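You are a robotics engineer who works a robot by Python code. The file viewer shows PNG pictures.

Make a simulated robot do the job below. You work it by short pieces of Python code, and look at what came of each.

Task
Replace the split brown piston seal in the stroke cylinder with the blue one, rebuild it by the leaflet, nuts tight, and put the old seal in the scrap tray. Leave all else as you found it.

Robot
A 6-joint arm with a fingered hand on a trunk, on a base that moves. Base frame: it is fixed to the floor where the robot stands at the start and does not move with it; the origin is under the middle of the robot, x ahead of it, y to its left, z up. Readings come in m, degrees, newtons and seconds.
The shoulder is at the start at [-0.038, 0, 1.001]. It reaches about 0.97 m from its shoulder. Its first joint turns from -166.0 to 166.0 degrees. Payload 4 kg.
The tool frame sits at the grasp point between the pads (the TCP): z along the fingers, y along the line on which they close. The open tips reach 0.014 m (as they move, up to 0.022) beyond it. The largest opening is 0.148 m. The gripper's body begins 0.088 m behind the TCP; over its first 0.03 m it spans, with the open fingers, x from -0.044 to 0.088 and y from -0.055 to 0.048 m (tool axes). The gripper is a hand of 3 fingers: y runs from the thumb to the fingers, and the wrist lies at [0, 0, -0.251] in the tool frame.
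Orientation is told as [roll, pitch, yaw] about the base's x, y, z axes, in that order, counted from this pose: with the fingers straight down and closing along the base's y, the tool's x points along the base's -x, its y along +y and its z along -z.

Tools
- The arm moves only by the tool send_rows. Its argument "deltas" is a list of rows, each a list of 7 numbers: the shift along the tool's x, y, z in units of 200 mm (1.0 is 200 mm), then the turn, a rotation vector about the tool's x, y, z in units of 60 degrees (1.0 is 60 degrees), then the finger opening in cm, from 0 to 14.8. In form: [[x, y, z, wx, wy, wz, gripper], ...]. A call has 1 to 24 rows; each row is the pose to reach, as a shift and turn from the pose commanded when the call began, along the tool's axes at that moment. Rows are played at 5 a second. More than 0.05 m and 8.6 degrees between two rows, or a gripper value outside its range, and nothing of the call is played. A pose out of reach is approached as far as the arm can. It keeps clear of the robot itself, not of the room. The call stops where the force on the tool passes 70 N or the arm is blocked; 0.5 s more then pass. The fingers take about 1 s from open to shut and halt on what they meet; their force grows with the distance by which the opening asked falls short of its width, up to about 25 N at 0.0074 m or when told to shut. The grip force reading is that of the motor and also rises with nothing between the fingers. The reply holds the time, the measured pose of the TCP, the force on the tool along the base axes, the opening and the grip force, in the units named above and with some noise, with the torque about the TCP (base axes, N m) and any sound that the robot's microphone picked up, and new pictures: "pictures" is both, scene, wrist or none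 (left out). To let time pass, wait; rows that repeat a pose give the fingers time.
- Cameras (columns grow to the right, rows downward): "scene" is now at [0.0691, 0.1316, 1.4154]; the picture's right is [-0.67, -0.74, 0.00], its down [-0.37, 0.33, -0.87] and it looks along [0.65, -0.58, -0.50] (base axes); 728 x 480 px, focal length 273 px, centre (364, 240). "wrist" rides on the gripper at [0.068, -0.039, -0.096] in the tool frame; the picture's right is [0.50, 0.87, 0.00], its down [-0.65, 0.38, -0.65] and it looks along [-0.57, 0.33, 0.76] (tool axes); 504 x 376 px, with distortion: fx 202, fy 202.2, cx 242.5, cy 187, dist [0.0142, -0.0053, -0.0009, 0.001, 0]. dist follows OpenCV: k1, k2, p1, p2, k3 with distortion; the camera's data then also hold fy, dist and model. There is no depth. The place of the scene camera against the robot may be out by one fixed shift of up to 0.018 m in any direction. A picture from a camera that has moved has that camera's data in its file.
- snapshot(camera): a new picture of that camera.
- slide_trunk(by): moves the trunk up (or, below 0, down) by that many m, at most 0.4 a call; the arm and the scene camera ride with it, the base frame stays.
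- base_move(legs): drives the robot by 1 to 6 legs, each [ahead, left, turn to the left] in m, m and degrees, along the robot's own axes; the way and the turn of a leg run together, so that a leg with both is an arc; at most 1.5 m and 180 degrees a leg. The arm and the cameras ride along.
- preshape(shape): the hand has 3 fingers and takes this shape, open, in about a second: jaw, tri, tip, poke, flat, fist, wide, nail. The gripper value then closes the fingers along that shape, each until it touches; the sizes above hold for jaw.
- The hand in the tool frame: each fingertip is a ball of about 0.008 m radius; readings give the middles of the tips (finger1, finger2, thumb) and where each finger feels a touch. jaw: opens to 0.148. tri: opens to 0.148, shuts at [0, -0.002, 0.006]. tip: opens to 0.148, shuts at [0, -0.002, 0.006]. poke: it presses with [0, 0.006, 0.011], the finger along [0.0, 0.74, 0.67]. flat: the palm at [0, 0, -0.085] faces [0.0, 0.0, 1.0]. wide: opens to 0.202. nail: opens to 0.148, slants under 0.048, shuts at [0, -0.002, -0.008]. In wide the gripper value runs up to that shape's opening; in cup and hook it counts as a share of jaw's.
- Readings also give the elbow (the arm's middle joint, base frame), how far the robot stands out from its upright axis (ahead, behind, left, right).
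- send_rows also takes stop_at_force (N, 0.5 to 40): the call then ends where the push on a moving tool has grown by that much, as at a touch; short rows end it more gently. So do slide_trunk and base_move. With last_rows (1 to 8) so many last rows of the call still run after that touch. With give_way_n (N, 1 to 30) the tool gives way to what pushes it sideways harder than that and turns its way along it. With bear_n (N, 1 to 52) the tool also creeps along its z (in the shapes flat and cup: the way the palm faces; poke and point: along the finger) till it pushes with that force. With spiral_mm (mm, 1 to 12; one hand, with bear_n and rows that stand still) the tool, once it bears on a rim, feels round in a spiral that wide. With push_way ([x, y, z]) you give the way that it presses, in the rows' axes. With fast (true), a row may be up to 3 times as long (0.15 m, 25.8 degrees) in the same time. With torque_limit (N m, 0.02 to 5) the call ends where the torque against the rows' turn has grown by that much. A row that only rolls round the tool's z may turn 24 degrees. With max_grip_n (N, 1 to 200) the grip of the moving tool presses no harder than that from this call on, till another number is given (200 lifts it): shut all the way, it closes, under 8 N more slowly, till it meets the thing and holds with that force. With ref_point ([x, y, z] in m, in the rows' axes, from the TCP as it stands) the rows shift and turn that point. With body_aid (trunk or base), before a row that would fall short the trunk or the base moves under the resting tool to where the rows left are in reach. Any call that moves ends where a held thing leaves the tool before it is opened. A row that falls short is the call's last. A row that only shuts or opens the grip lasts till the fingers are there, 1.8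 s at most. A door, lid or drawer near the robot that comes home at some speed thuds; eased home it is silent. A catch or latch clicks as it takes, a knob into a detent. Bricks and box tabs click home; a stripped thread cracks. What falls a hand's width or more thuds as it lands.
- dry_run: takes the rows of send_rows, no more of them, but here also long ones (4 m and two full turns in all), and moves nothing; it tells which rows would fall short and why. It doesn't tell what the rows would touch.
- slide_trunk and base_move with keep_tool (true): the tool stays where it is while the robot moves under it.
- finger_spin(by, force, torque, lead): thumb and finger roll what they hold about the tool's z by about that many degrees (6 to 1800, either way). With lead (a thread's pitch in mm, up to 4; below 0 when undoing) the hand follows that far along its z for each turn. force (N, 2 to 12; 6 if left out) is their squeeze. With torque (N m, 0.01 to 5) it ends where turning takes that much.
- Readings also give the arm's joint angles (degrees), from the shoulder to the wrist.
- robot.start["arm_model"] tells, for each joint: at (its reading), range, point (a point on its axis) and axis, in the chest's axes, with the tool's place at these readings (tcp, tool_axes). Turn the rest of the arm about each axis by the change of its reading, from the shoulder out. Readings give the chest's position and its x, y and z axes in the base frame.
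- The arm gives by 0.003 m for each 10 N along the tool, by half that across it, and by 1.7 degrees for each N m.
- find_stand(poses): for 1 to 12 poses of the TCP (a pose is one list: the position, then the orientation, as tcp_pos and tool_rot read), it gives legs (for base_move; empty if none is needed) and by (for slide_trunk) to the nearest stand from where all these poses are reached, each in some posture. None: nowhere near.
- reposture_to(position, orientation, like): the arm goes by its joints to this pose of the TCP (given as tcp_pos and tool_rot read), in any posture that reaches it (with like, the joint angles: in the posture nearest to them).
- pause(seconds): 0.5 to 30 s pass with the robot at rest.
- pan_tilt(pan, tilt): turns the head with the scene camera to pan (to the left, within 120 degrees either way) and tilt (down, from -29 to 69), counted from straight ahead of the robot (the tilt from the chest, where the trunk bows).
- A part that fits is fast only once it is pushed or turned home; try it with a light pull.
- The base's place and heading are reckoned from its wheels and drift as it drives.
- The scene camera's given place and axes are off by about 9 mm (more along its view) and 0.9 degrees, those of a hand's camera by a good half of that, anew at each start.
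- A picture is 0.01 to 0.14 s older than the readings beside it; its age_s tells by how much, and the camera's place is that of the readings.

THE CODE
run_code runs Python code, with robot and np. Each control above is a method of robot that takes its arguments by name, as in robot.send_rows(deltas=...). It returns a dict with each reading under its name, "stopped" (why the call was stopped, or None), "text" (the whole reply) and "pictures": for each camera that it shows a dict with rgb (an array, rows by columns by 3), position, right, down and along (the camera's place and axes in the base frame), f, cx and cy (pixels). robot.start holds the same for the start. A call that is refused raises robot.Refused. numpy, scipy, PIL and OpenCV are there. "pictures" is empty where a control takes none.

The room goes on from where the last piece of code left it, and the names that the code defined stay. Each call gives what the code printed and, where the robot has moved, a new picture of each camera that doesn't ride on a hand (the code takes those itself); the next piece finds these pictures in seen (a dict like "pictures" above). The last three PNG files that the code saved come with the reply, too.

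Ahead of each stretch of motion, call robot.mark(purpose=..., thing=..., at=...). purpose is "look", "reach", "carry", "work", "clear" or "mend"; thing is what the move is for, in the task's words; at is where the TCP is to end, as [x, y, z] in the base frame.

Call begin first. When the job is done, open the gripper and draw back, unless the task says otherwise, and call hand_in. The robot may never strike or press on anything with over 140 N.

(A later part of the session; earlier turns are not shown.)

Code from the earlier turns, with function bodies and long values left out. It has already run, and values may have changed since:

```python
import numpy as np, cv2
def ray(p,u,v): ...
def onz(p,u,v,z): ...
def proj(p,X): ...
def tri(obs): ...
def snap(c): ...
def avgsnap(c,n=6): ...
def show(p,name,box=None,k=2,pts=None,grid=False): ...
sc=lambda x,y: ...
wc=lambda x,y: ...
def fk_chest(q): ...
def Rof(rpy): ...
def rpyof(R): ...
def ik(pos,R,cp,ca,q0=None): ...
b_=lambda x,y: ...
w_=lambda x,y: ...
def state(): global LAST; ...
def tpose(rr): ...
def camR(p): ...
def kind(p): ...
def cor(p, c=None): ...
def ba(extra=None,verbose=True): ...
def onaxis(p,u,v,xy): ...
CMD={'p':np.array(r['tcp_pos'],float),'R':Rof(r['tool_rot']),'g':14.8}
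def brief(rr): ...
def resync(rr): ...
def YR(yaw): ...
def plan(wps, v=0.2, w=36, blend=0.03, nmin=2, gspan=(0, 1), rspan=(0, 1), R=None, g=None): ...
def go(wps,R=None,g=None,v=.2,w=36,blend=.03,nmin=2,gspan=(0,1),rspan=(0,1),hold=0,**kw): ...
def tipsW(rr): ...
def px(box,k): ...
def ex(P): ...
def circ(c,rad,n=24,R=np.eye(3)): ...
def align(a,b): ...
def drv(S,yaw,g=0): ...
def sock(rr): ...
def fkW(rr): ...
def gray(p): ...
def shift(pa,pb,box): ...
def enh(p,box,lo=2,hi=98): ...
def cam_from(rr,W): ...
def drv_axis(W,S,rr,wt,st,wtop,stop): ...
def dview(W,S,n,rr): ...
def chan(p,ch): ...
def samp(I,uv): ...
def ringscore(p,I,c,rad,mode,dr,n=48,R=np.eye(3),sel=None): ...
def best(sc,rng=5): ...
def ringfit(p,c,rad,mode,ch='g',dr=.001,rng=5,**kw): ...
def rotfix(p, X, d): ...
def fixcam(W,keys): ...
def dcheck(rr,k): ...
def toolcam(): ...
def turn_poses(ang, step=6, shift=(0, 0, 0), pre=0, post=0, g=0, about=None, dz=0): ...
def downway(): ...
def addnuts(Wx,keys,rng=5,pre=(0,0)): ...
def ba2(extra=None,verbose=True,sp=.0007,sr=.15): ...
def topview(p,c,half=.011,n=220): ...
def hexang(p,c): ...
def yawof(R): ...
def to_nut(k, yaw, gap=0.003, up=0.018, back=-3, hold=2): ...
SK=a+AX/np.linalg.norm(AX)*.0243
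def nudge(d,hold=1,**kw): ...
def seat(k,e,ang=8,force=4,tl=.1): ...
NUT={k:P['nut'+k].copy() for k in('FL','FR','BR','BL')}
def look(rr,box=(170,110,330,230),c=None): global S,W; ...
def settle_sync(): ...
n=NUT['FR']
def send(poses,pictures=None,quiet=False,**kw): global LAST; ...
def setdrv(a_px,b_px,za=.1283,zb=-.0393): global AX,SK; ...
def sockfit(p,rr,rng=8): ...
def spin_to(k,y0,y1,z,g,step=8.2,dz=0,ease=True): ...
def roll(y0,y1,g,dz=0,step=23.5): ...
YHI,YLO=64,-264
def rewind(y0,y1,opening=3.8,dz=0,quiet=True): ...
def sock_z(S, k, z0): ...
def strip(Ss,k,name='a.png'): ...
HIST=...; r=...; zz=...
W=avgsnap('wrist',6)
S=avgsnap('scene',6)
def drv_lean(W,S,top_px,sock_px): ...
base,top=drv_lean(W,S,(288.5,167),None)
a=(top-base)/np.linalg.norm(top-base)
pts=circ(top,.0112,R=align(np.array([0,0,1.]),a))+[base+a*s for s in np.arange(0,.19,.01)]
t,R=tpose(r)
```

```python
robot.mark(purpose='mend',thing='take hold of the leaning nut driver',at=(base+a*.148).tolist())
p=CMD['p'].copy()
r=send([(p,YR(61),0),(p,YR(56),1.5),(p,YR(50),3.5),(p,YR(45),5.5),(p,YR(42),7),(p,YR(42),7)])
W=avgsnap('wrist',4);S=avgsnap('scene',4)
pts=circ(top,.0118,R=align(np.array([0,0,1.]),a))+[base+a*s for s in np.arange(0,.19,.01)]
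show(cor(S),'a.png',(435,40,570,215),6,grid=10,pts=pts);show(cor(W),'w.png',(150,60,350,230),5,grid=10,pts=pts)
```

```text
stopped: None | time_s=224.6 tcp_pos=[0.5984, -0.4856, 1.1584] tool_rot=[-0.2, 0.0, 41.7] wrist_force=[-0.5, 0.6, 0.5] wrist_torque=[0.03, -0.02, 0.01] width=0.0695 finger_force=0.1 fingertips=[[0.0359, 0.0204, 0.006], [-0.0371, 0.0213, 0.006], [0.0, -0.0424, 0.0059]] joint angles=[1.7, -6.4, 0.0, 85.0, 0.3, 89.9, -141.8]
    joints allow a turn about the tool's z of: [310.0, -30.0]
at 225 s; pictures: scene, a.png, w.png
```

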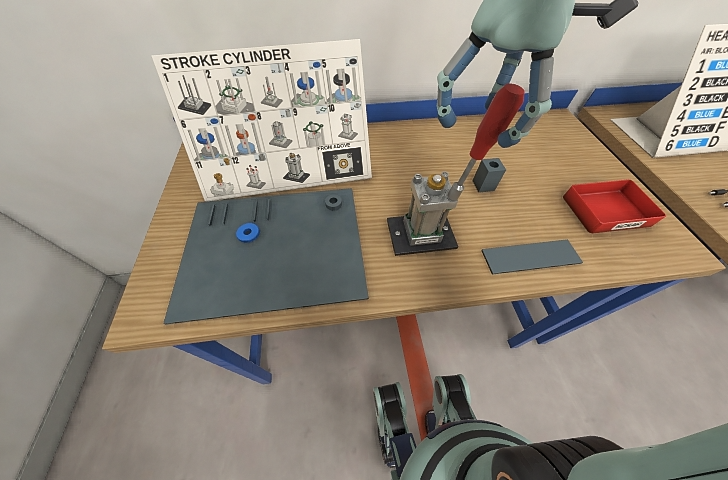

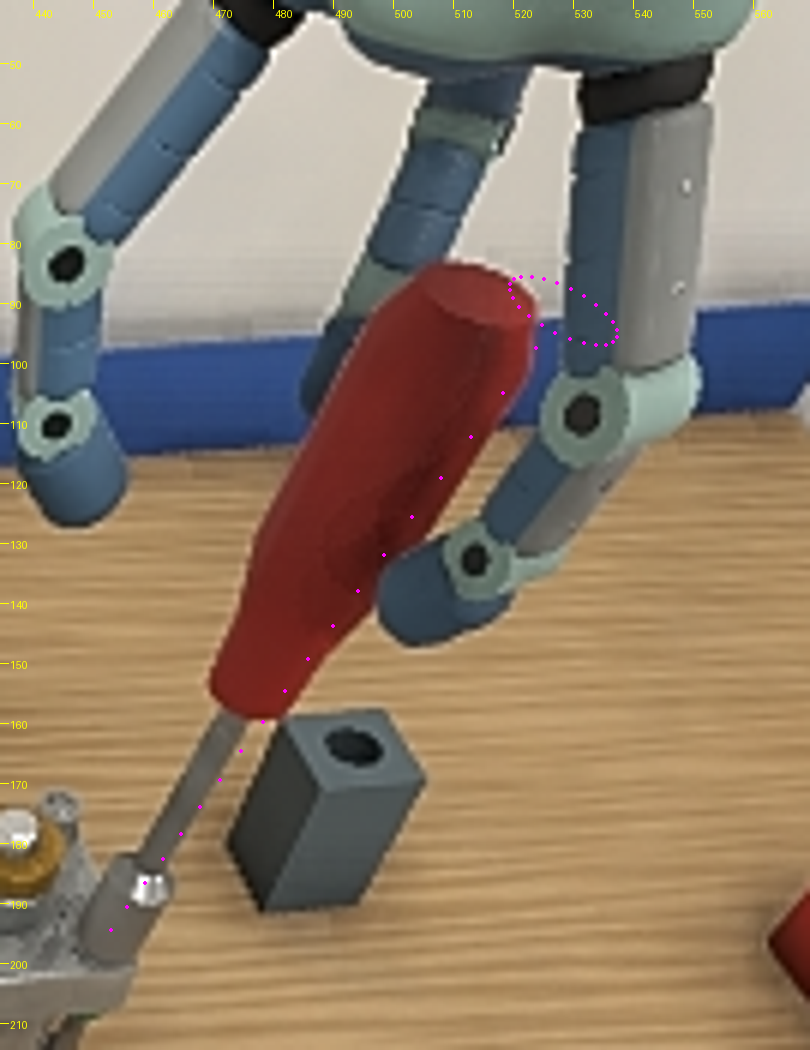

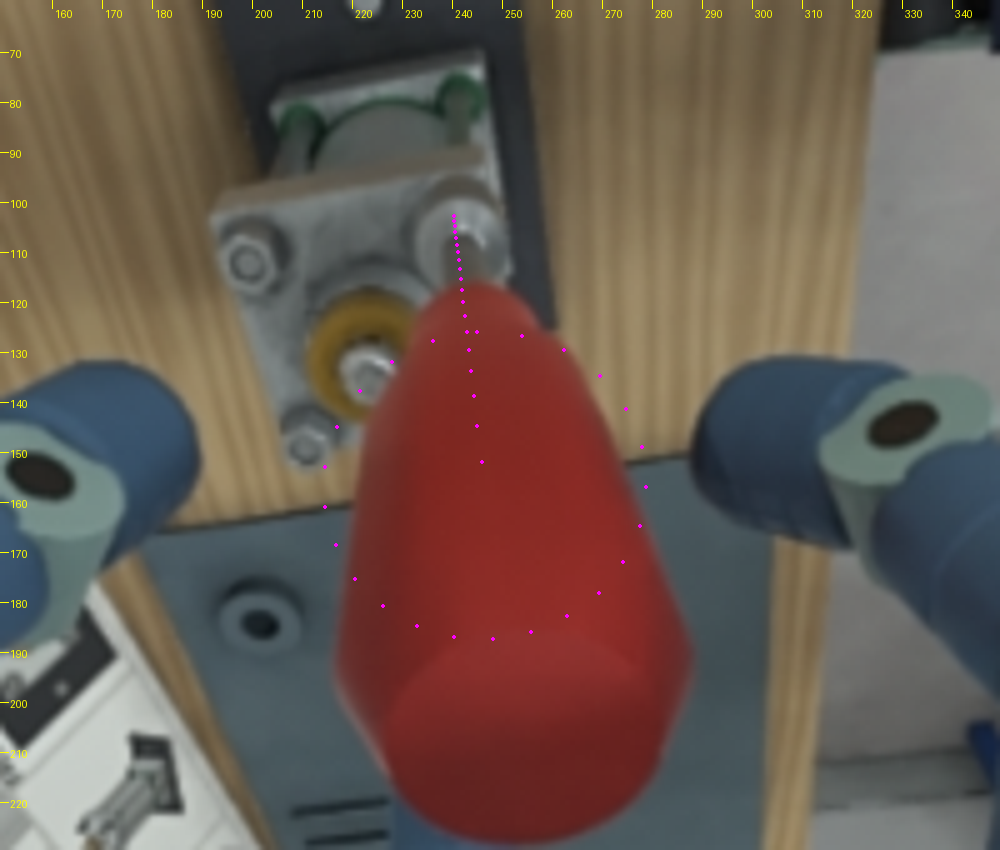

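```python
X,e=tri([(cor(W),254,208),(cor(S),514,88.6)]);base,top=drv_lean(W,S,(254,208),None);print(X,e,top)
top=(X+top)/2;a=(top-base)/np.linalg.norm(top-base);print(np.degrees(np.arccos(a[2])))
A=align(np.array([0,0,1.]),a);pg=top-a*.0393
r=go([pg],R=A@YR(42),g=5.0,v=.05,nmin=4,gspan=(.5,1),hold=1)
r=send([(CMD['p'],CMD['R'],0)]*2)
pu=base+np.array([0,0,np.linalg.norm(pg-base)])
r=go([pu],R=42,v=.04,nmin=4,hold=2)
W=avgsnap('wrist',4);S=avgsnap('scene',6)
show(cor(S),'a.png',(435,40,570,215),6,grid=10);show(cor(W),'w.png',(150,60,350,260),5,grid=10)
```

```text
[ 0.5864 -0.5032  1.1992] [0.0004, 0.0004] [ 0.5871 -0.5015  1.1979]
6.23605971491139
stopped: None | time_s=226.3 tcp_pos=[0.5897, -0.499, 1.1591] tool_rot=[1.2, -6.0, 41.8] wrist_force=[-0.1, 0.1, 0.1] wrist_torque=[-0.02, 0.0, -0.01] width=0.0506 finger_force=0.0 fingertips=[[0.0252, 0.0153, 0.0046], [-0.0269, 0.0156, 0.0045], [-0.0002, -0.0311, 0.0049]] joint angles=[8.6, -8.9, 0.0, 88.2, 7.4, 87.5, -148.8]
    joints allow a turn about the tool's z of: [320.0, -20.0]
stopped: None | time_s=227.9 tcp_pos=[0.5897, -0.499, 1.1589] tool_rot=[1.2, -5.9, 41.8] wrist_force=[1.0, -0.2, 0.3] wrist_torque=[-0.01, 0.0, 0.01] width=0.0242 finger_force=8.8 fingertips=[[0.0181, 0.012, 0.0058], [-0.0185, 0.0102, 0.0057], [0.0, -0.0192, 0.0059]] joint angles=[8.6, -8.9, 0.0, 88.2, 7.4, 87.5, -148.8]
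    mean force: [0.03, 0.08, 0.06] | touch: [[0.0136, 0.0091, 0.0056], [-0.0135, 0.0083, 0.0055], [-0.0004, -0.0142, 0.0059]] | joints allow a turn about the tool's z of: [320.0, -20.0]
stopped: None | time_s=229.4 tcp_pos=[0.5989, -0.4865, 1.1604] tool_rot=[-0.3, 0.2, 41.8] wrist_force=[-0.3, 0.9, -1.3] wrist_torque=[-0.01, 0.01, -0.01] width=0.0238 finger_force=8.4 fingertips=[[0.0176, 0.0099, 0.0053], [-0.018, 0.0109, 0.0057], [0.0, -0.0192, 0.0059]] joint angles=[1.5, -6.4, 0.0, 84.7, 0.0, 90.2, -141.5]
    mean force: [0.22, 0.03, -0.97] | touch: [[0.0132, 0.0071, 0.0064], [-0.0129, 0.0081, 0.0056], [0.0001, -0.0125, 0.0061]] | joints allow a turn about the tool's z of: [310.0, -30.0]
at 229 s; pictures: scene, a.png, w.png
```

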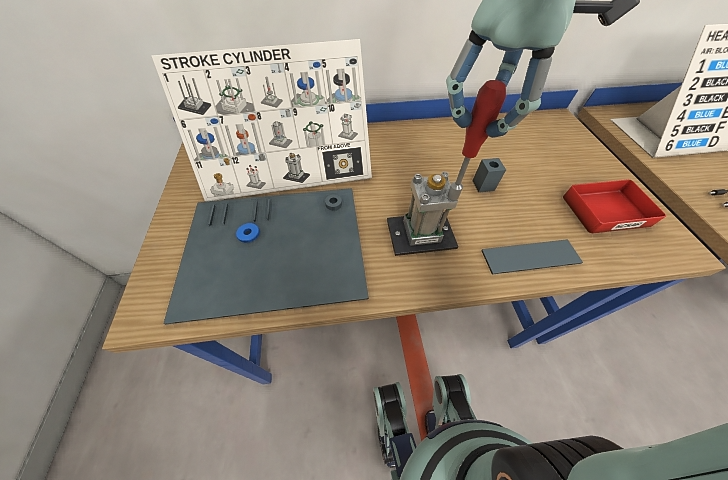

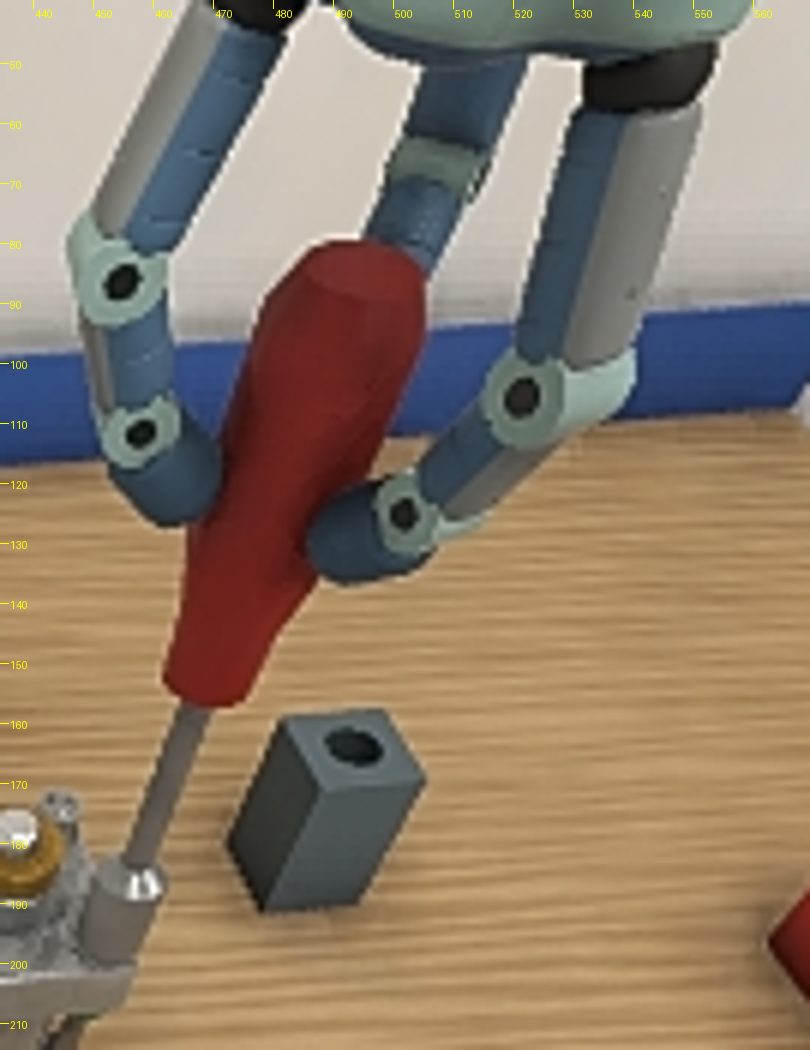

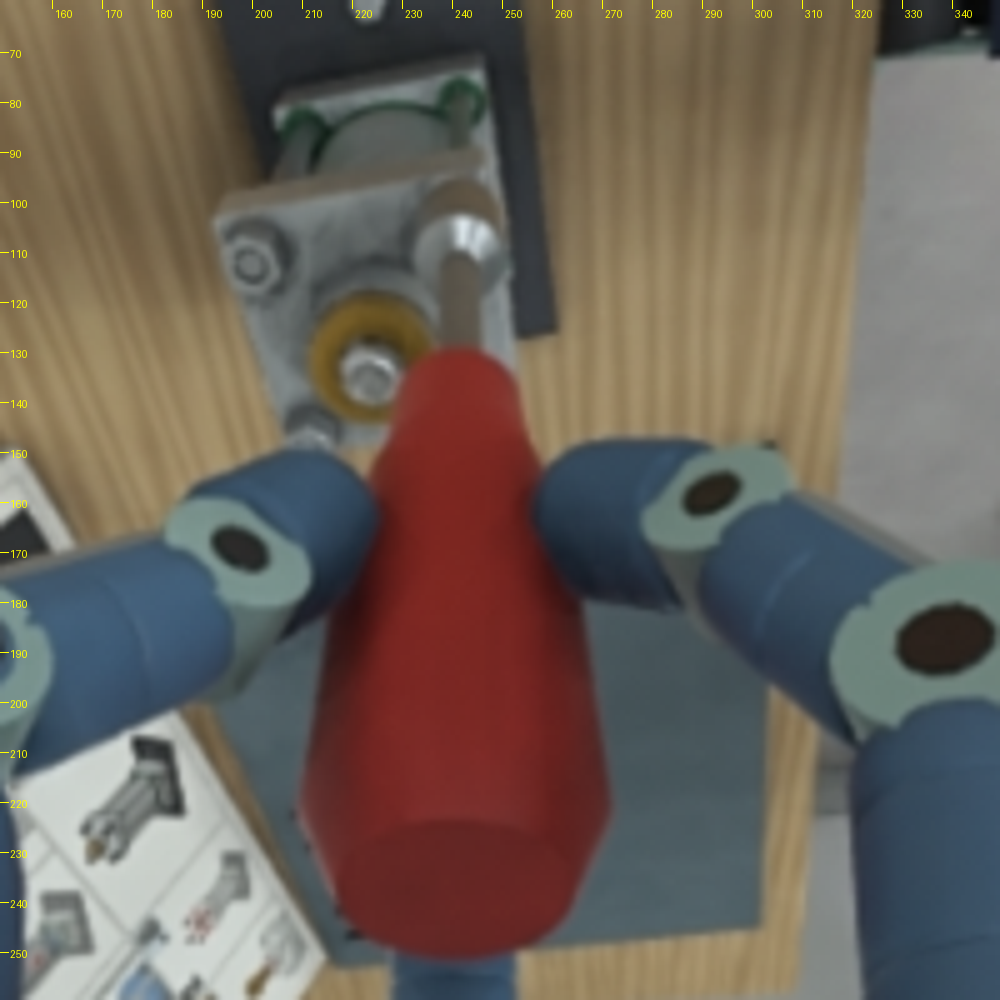

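```python
setdrv((241.2,110.7),(240.5,238.3))
robot.mark(purpose='work',thing='lift the driver off the front right nut',at=(CMD['p']+[0,0,.025]).tolist())
r=go([CMD['p']+[0,0,.024]],v=.04,nmin=4,hold=2)
W=avgsnap('wrist',8);S=avgsnap('scene',10)
show(cor(S),'a.png',(410,160,475,215),16,grid=5,pts=sum([circ([*NUT['FR'][:2],z],.0062,12) for z in(1.0005,1.0205)],[]));show(cor(W),'w.png',(190,65,270,135),12,grid=10)
```

```text
socket [0.0006 0.002  0.1526] top [-0.0008  0.0016 -0.0393]
stopped: None | time_s=230.9 tcp_pos=[0.5991, -0.4863, 1.1837] tool_rot=[-0.3, 0.2, 41.8] wrist_force=[-0.7, 0.3, -1.1] wrist_torque=[0.01, -0.05, 0.0] width=0.0238 finger_force=11.4 fingertips=[[0.0167, 0.0111, 0.0056], [-0.0194, 0.0094, 0.0061], [0.0003, -0.0178, 0.0065]] joint angles=[1.5, -5.8, 0.0, 80.1, 0.0, 94.3, -141.6]
    mean force: [-0.69, -0.15, -1.62] | touch: [[0.0126, 0.0078, 0.0056], [-0.0147, 0.0084, 0.0062], [-0.0003, -0.0129, 0.0057]] | joints allow a turn about the tool's z of: [310.0, -30.0]
at 231 s; pictures: scene, a.png, w.png
```

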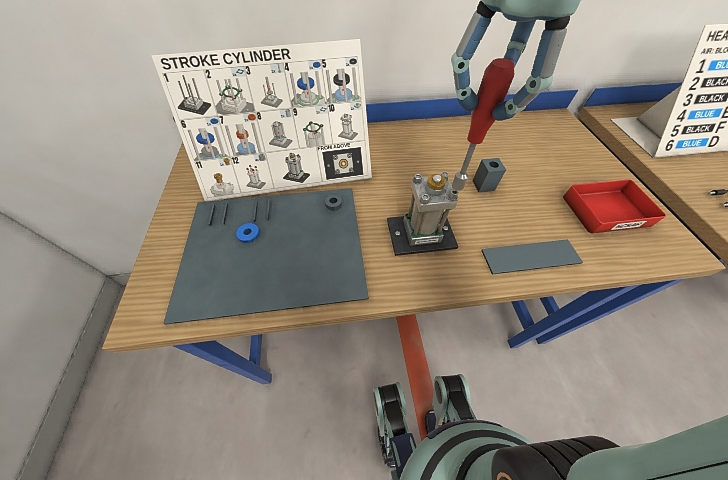

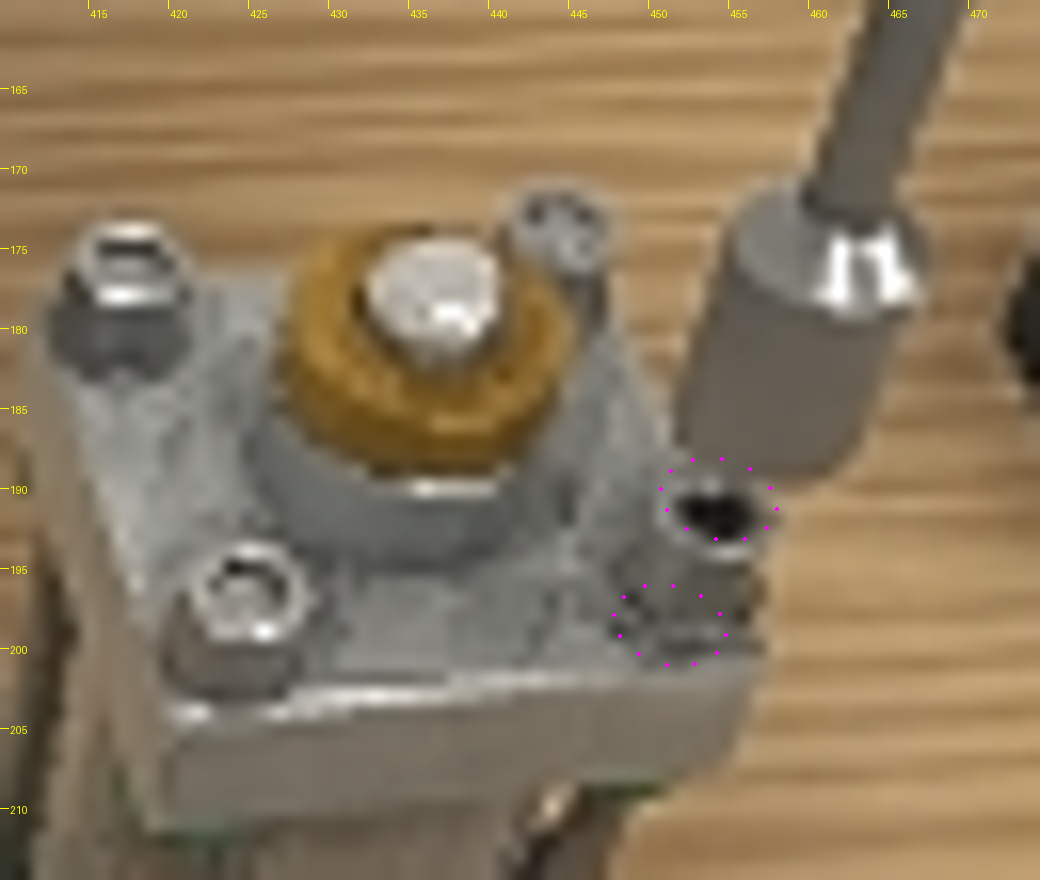

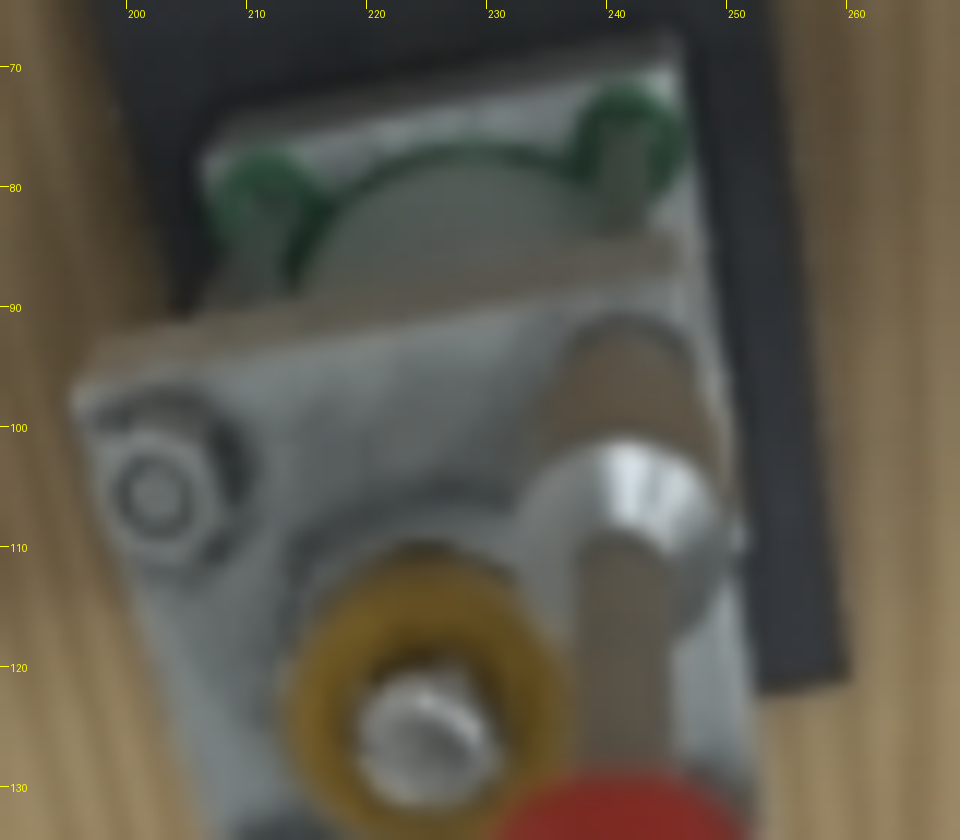

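```python
def nut_z(S,k,z0=1.018):
    # height of a raised nut's top, from its dark bore in the scene picture
    p=cor(S);G=chan(p,'g');u,v=proj(p,[*NUT[k][:2],z0])[0];yy,xx=np.mgrid[int(v)-3:int(v)+5,int(u)-3:int(u)+5]
    g=G[yy,xx];w=np.clip(np.percentile(g,25)-g,0,None)**1.5;uc,vc=(w*xx).sum()/w.sum(),(w*yy).sum()/w.sum()
    return round(float(onaxis(p,uc,vc,NUT[k])[2]),4),round(uc,2),round(vc,2)
print(nut_z(S,'FR'));NZ=[S]
def vdrv(S_,yaw,g=0):
    R=YR(yaw);return (np.array(S_)-R@SK,R,g)
def air(k,y0,y1,z,hold=2,step=23.5,ztop=None):
    # in the air: socket from where it is to height z over nut k, rolling from y0 to y1
    s0=CMD['p']+CMD['R']@SK;s1=np.array([*(NUT[k][:2]+OFF),z]);N=max(4,int(np.ceil(abs(y1-y0)/step))+1);w=np.ones(N);w[0]=w[-1]=.5;ps=[]
    for s in np.cumsum(w)/w.sum():
        h=np.clip((s-.1)/.7,0,1);h=h*h*(3-2*h);x=s0+(s1-s0)*h
        x[2]=np.interp(s,[0,.15,.8,1],[s0[2],ztop,ztop,z]) if ztop else s0[2]+(z-s0[2])*s
        ps.append(vdrv(x,y0+(y1-y0)*s))
    return send(ps+[ps[-1]]*hold)
OFF=np.zeros(2)
robot.mark(purpose='work',thing='unscrew the front right nut with the driver',at=[n[0],n[1],1.16])
NUT['FR'][2]=1.0185
r=air('FR',42,-259,1.0225)
e=dcheck(r,'FR')
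```

```text
(1.018, np.float64(454.35), np.float64(191.79))
stopped: None | time_s=234.2 tcp_pos=[0.6008, -0.4851, 1.1741] tool_rot=[0.1, 0.2, 101.0] wrist_force=[-0.2, -0.6, -1.0] wrist_torque=[0.0, 0.01, -0.01] width=0.0245 finger_force=12.1 fingertips=[[0.0172, 0.0106, 0.0052], [-0.0171, 0.0113, 0.0053], [-0.0002, -0.0178, 0.0047]] joint angles=[1.4, -5.7, 0.0, 81.5, 0.1, 92.9, 159.4]
    mean force: [-0.26, -0.09, -1.19] | touch: [[0.0131, 0.0094, 0.0069], [-0.0132, 0.0086, 0.0047], [-0.0007, -0.0136, 0.0066]] | joints allow a turn about the tool's z of: [10.0, -330.0]
cam shift ['FL', 'BR', 'BL'] [[-0.6, 1.6], [-1.0, 2.2], [-0.6, 1.9]]
socket top px [239.65 110.89] ring [240.21 110.89] shaft [-0.7  -0.05] 3.4 4.5
socket bottom - nut [0.0032 0.0008 0.003 ]
at 234 s; pictures: scene, w.png, a.png
```

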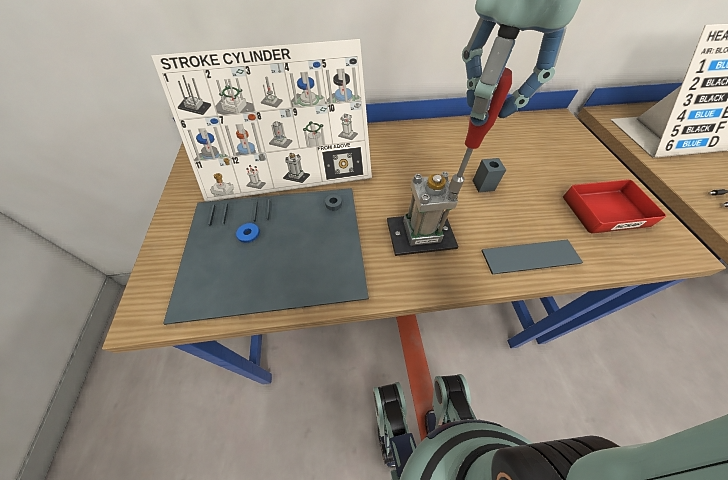

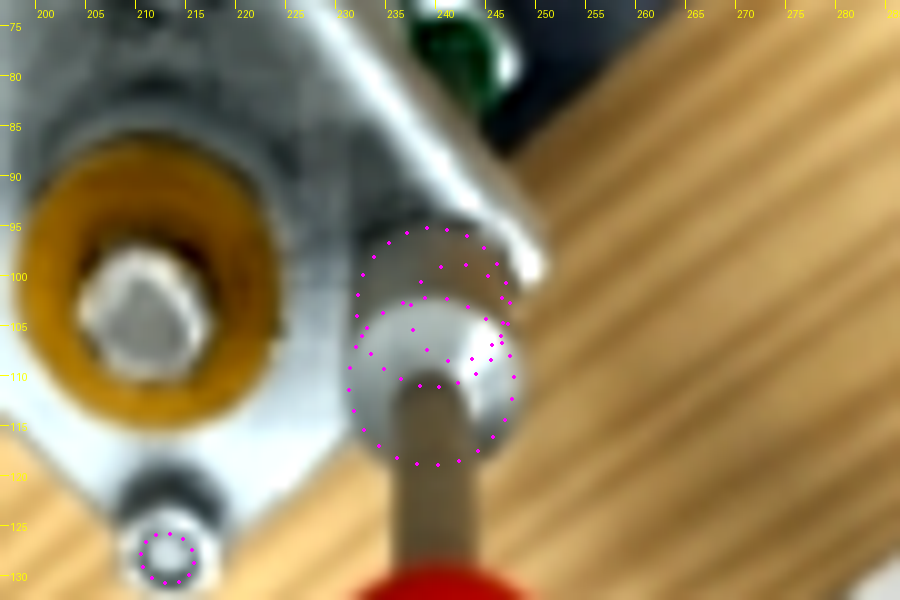

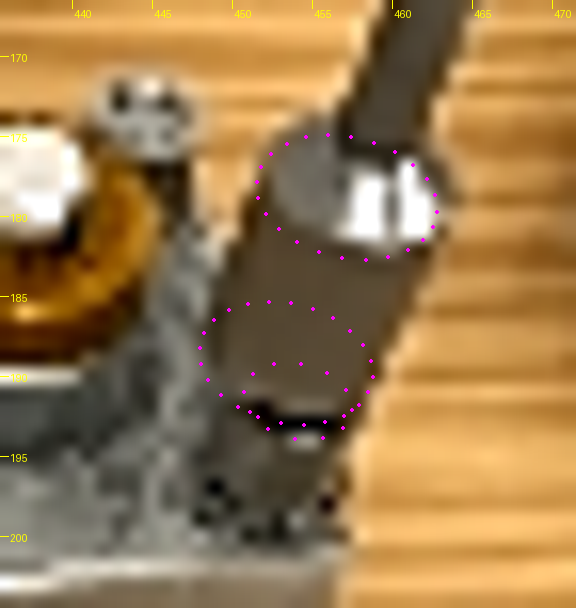

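```python
setdrv((239.7,110.9),(240.5,238.3),za=.1273,zb=-.0403)
r=nudge([-.0033,-.0004,0],hold=2,quiet=True);e=dcheck(r,'FR')
if np.hypot(*e[:2])<.0016:
    r=send([(CMD['p']-[e[0]*.7,e[1]*.7,0],CMD['R'],0)]*7,bear_n=2,push_way=[0,0,1]);print(sock(r)-NUT['FR']);e=dcheck(r,'FR')
```

```text
socket [-0.0004  0.0003  0.1516] top [ 0.0005  0.0009 -0.0403]
cam shift ['FL', 'BR', 'BL'] [[-0.8, 0.4], [-0.8, 0.6], [-0.7, 0.4]]
socket top px [239.06 111.  ] ring [239.56 111.  ] shaft [-0.62 -0.12] 3.4 4.6
socket bottom - nut [0.0007 0.0008 0.0047]
stopped: None | time_s=236.5 tcp_pos=[0.5979, -0.4871, 1.1708] tool_rot=[0.0, 0.2, 101.1] wrist_force=[0.1, -0.2, -1.3] wrist_torque=[-0.04, -0.01, 0.01] width=0.0245 finger_force=12.0 fingertips=[[0.0176, 0.0119, 0.0058], [-0.0171, 0.0113, 0.0053], [-0.0002, -0.0178, 0.0047]] joint angles=[1.7, -6.4, 0.0, 82.9, 0.2, 92.0, 158.9]
    mean force: [-0.29, -0.1, -1.48] | touch: [[0.0126, 0.0092, 0.0062], [-0.014, 0.0087, 0.0051], [-0.0002, -0.0133, 0.006]] | joints allow a turn about the tool's z of: [10.0, -330.0]
[-0.0014 -0.0014  0.0007]
cam shift ['FL', 'BR', 'BL'] [[-1.0, 0.7], [-1.1, 1.4], [-0.8, 1.0]]
socket top px [239.18 111.05] ring [239.64 111.05] shaft [-0.58 -0.11] 3.4 4.5
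socket bottom - nut [0.     0.0001 0.0007]
at 237 s; pictures: scene, w.png, a.png
```

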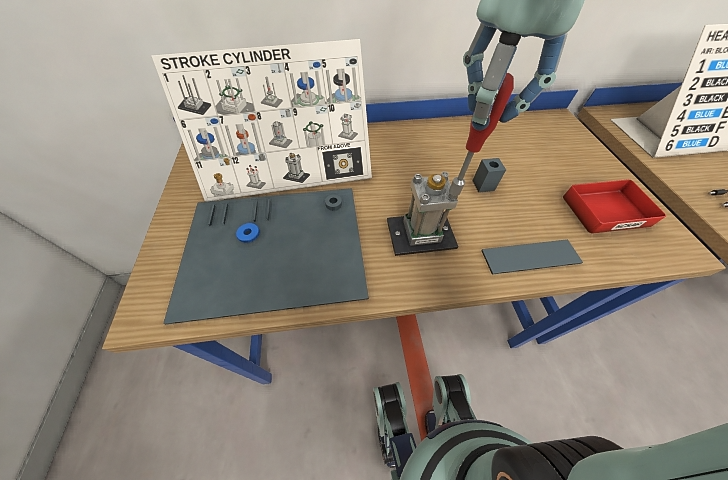

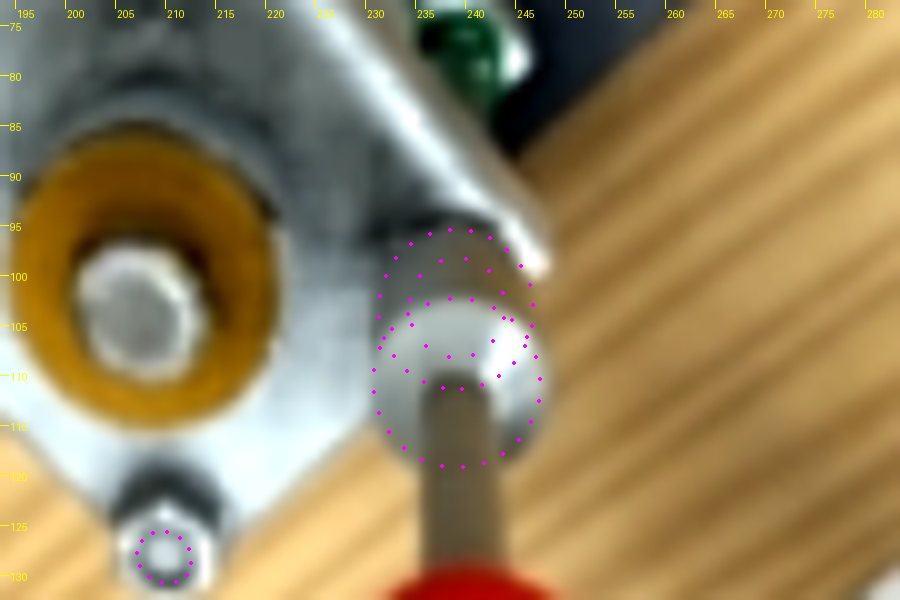

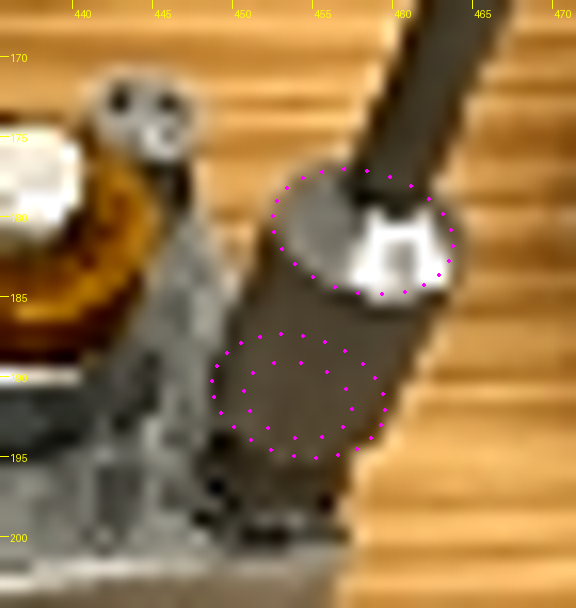

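```python
p=CMD['p'].copy()
r=send([(p-[0,0,d],CMD['R'],0) for d in np.arange(.002,.0101,.002)],stop_at_force=3);print(sock(r)-NUT['FR'])
```

```text
stopped: None | time_s=237.8 tcp_pos=[0.5962, -0.4865, 1.1602] tool_rot=[0.1, 0.2, 101.1] wrist_force=[-0.6, 1.2, -0.7] wrist_torque=[0.0, 0.02, 0.02] width=0.0245 finger_force=12.1 fingertips=[[0.0176, 0.0119, 0.0058], [-0.0171, 0.0113, 0.0053], [-0.0002, -0.0178, 0.0047]] joint angles=[1.7, -6.6, 0.0, 84.9, 0.2, 90.3, 158.9]
    touch: [[0.013, 0.0094, 0.0066], [-0.0142, 0.009, 0.0055], [-0.0004, -0.0137, 0.006]] | joints allow a turn about the tool's z of: [10.0, -330.0]
[-0.0034 -0.0008 -0.0099]
at 238 s; pictures: scene
```

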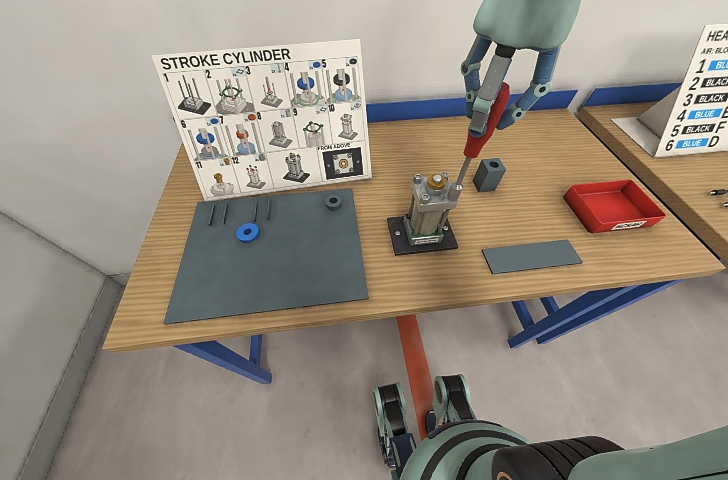

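```python
ps=roll(-259,62,0,dz=.0005);ps=[(p+np.array([.002,.0005,0])*min(1,(i+1)/3),R,g) for i,(p,R,g) in enumerate(ps)]
r=send(ps)
r=go([CMD['p']+[0,0,.022]],v=.05,nmin=4,hold=1)
S=avgsnap('scene',10);NZ.append(S);print(nut_z(S,'FR'),shift(NZ[0],S,(446,189,460,204)));strip(NZ,'FR')
```

```text
stopped: stopped in row 9: the held thing left the tool; the commanded pose is now the measured one | time_s=240.0 tcp_pos=[0.5993, -0.4858, 1.1624] tool_rot=[0.2, -0.4, -98.8] wrist_force=[0.9, -0.1, 1.3] wrist_torque=[-0.02, 0.0, 0.01] width=0.0129 finger_force=12.1 fingertips=[[0.0052, 0.0037, 0.0006], [-0.0059, -0.0002, -0.0008], [0.0008, -0.0092, 0.0044]] joint angles=[1.4, -6.3, 0.0, 84.4, 0.0, 90.5, -0.9]
    joints allow a turn about the tool's z of: [170.0, -170.0] | stopped in row 9: the held thing left the tool; the commanded pose is now the measured one
stopped: None | time_s=241.4 tcp_pos=[0.5993, -0.4855, 1.183] tool_rot=[0.2, -0.4, -98.7] wrist_force=[0.2, -0.1, 0.0] wrist_torque=[0.01, 0.01, -0.02] width=0.0002 finger_force=5.3 fingertips=[[0.006, 0.0046, 0.0075], [-0.007, 0.0037, 0.0055], [0.0005, -0.0064, 0.0071]] joint angles=[1.4, -5.7, 0.0, 80.2, 0.0, 94.2, -1.0]
    joints allow a turn about the tool's z of: [170.0, -170.0]
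(1.0207, np.float64(456.35), np.float64(191.21)) (array([0.0715, 1.7621], dtype=float32), 0.52)
at 241 s; pictures: scene, a.png
```

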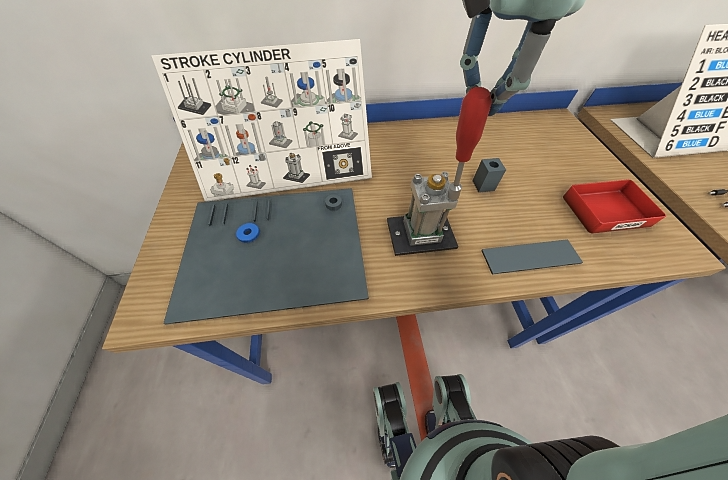

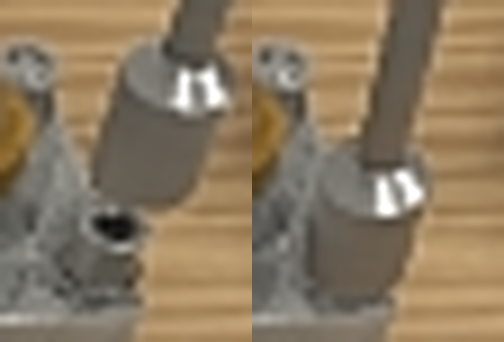

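```python
W=avgsnap('wrist',4);S=avgsnap('scene',6)
show(cor(S),'a.png',(430,30,550,215),6,grid=10,pts=tipsW(r));show(cor(W),'w.png',(130,40,370,260),5,grid=10,pts=tipsW(r))
```

```text
at 241 s; pictures: a.png, w.png
```

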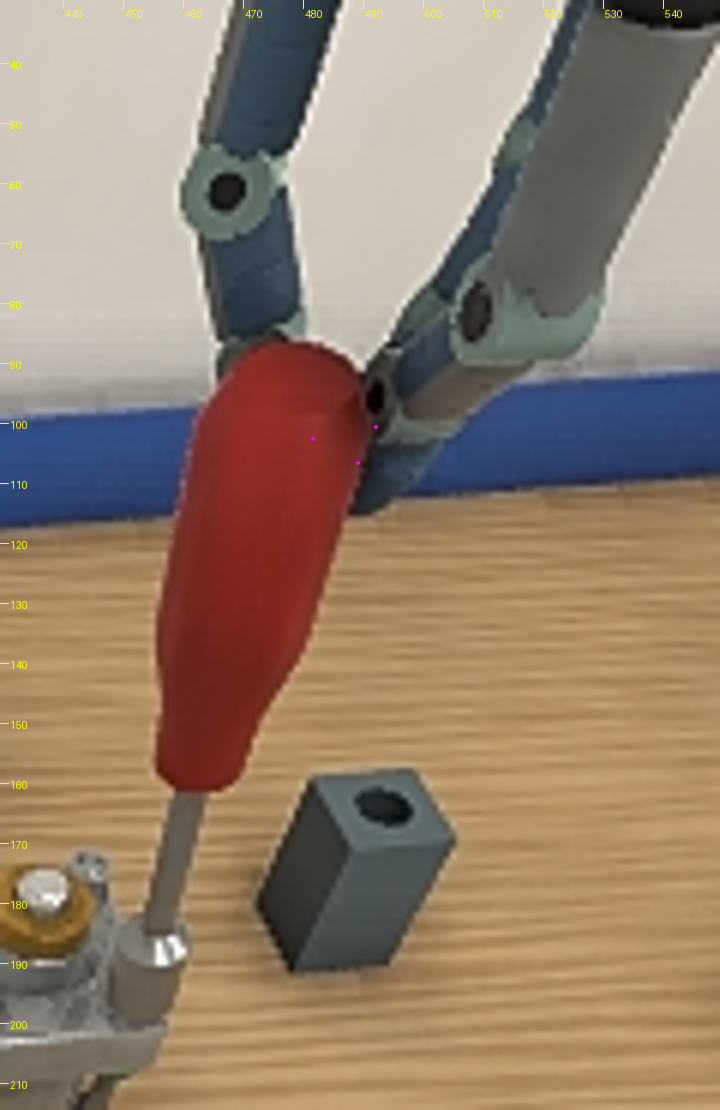

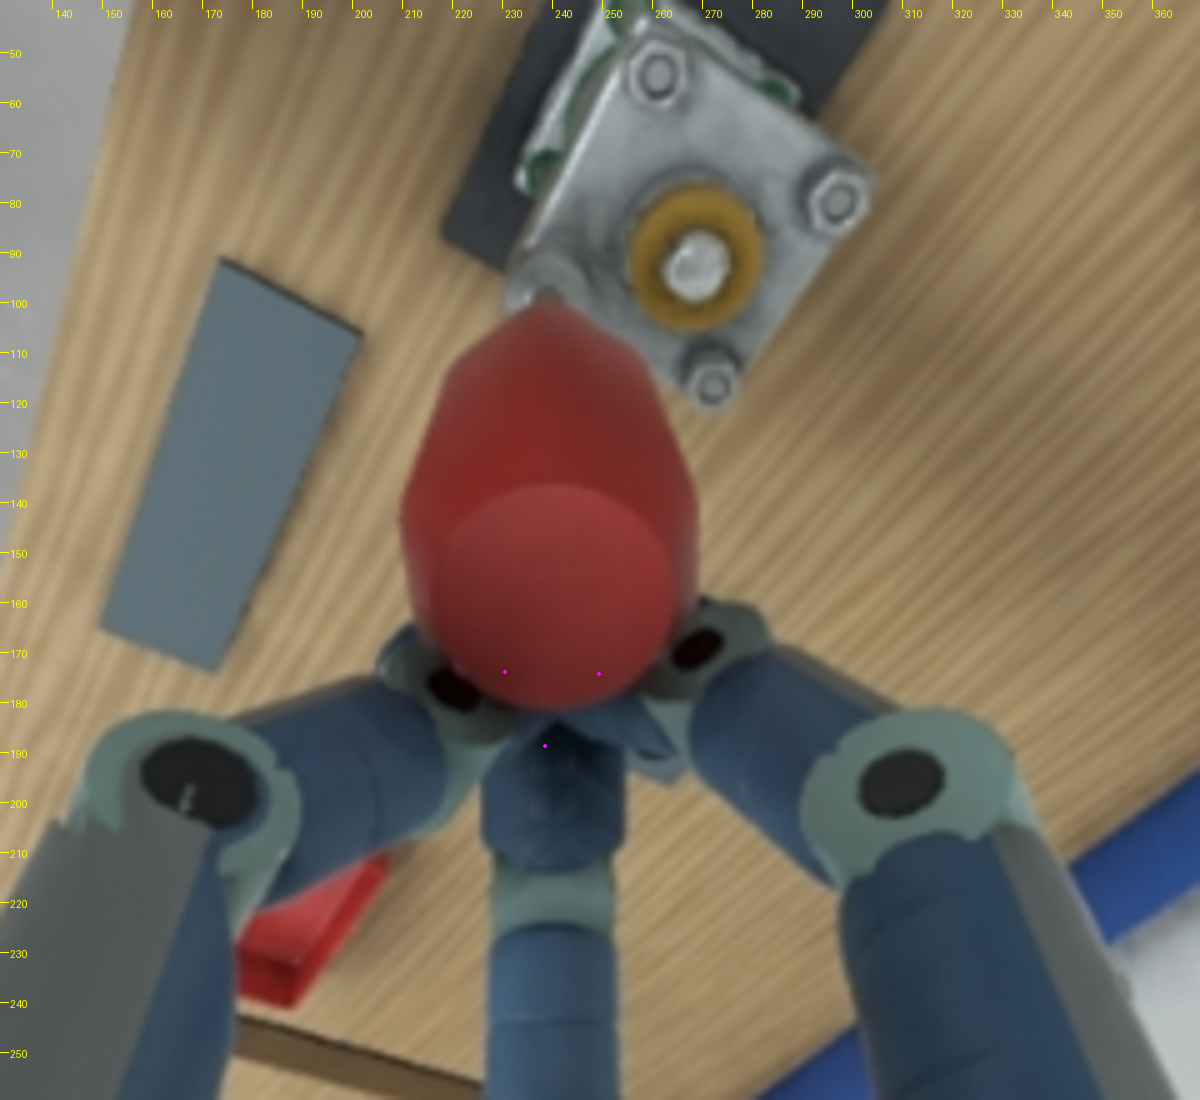

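```python
robot.mark(purpose='mend',thing='take hold of the leaning nut driver',at=[.594,-.472,1.159])
p=CMD['p'].copy()
r=send([(p,CMD['R'],g) for g in(2,4.5,7,7)])
W=avgsnap('wrist',4);S=avgsnap('scene',6)
show(cor(S),'a.png',(430,30,550,215),6,grid=10);show(cor(W),'w.png',(170,60,310,230),6,grid=10)
```

```text
stopped: None | time_s=243.8 tcp_pos=[0.5993, -0.4855, 1.1831] tool_rot=[0.2, -0.4, -98.7] wrist_force=[1.1, 0.4, -0.6] wrist_torque=[0.03, -0.02, -0.01] width=0.0697 finger_force=0.0 fingertips=[[0.0364, 0.0208, 0.0066], [-0.0376, 0.0202, 0.0053], [0.0, -0.0433, 0.0061]] joint angles=[1.4, -5.8, 0.0, 80.2, 0.0, 94.2, -1.0]
    mean force: [0.08, -0.35, 0.16] | joints allow a turn about the tool's z of: [170.0, -170.0]
at 244 s; pictures: scene, a.png, w.png
```

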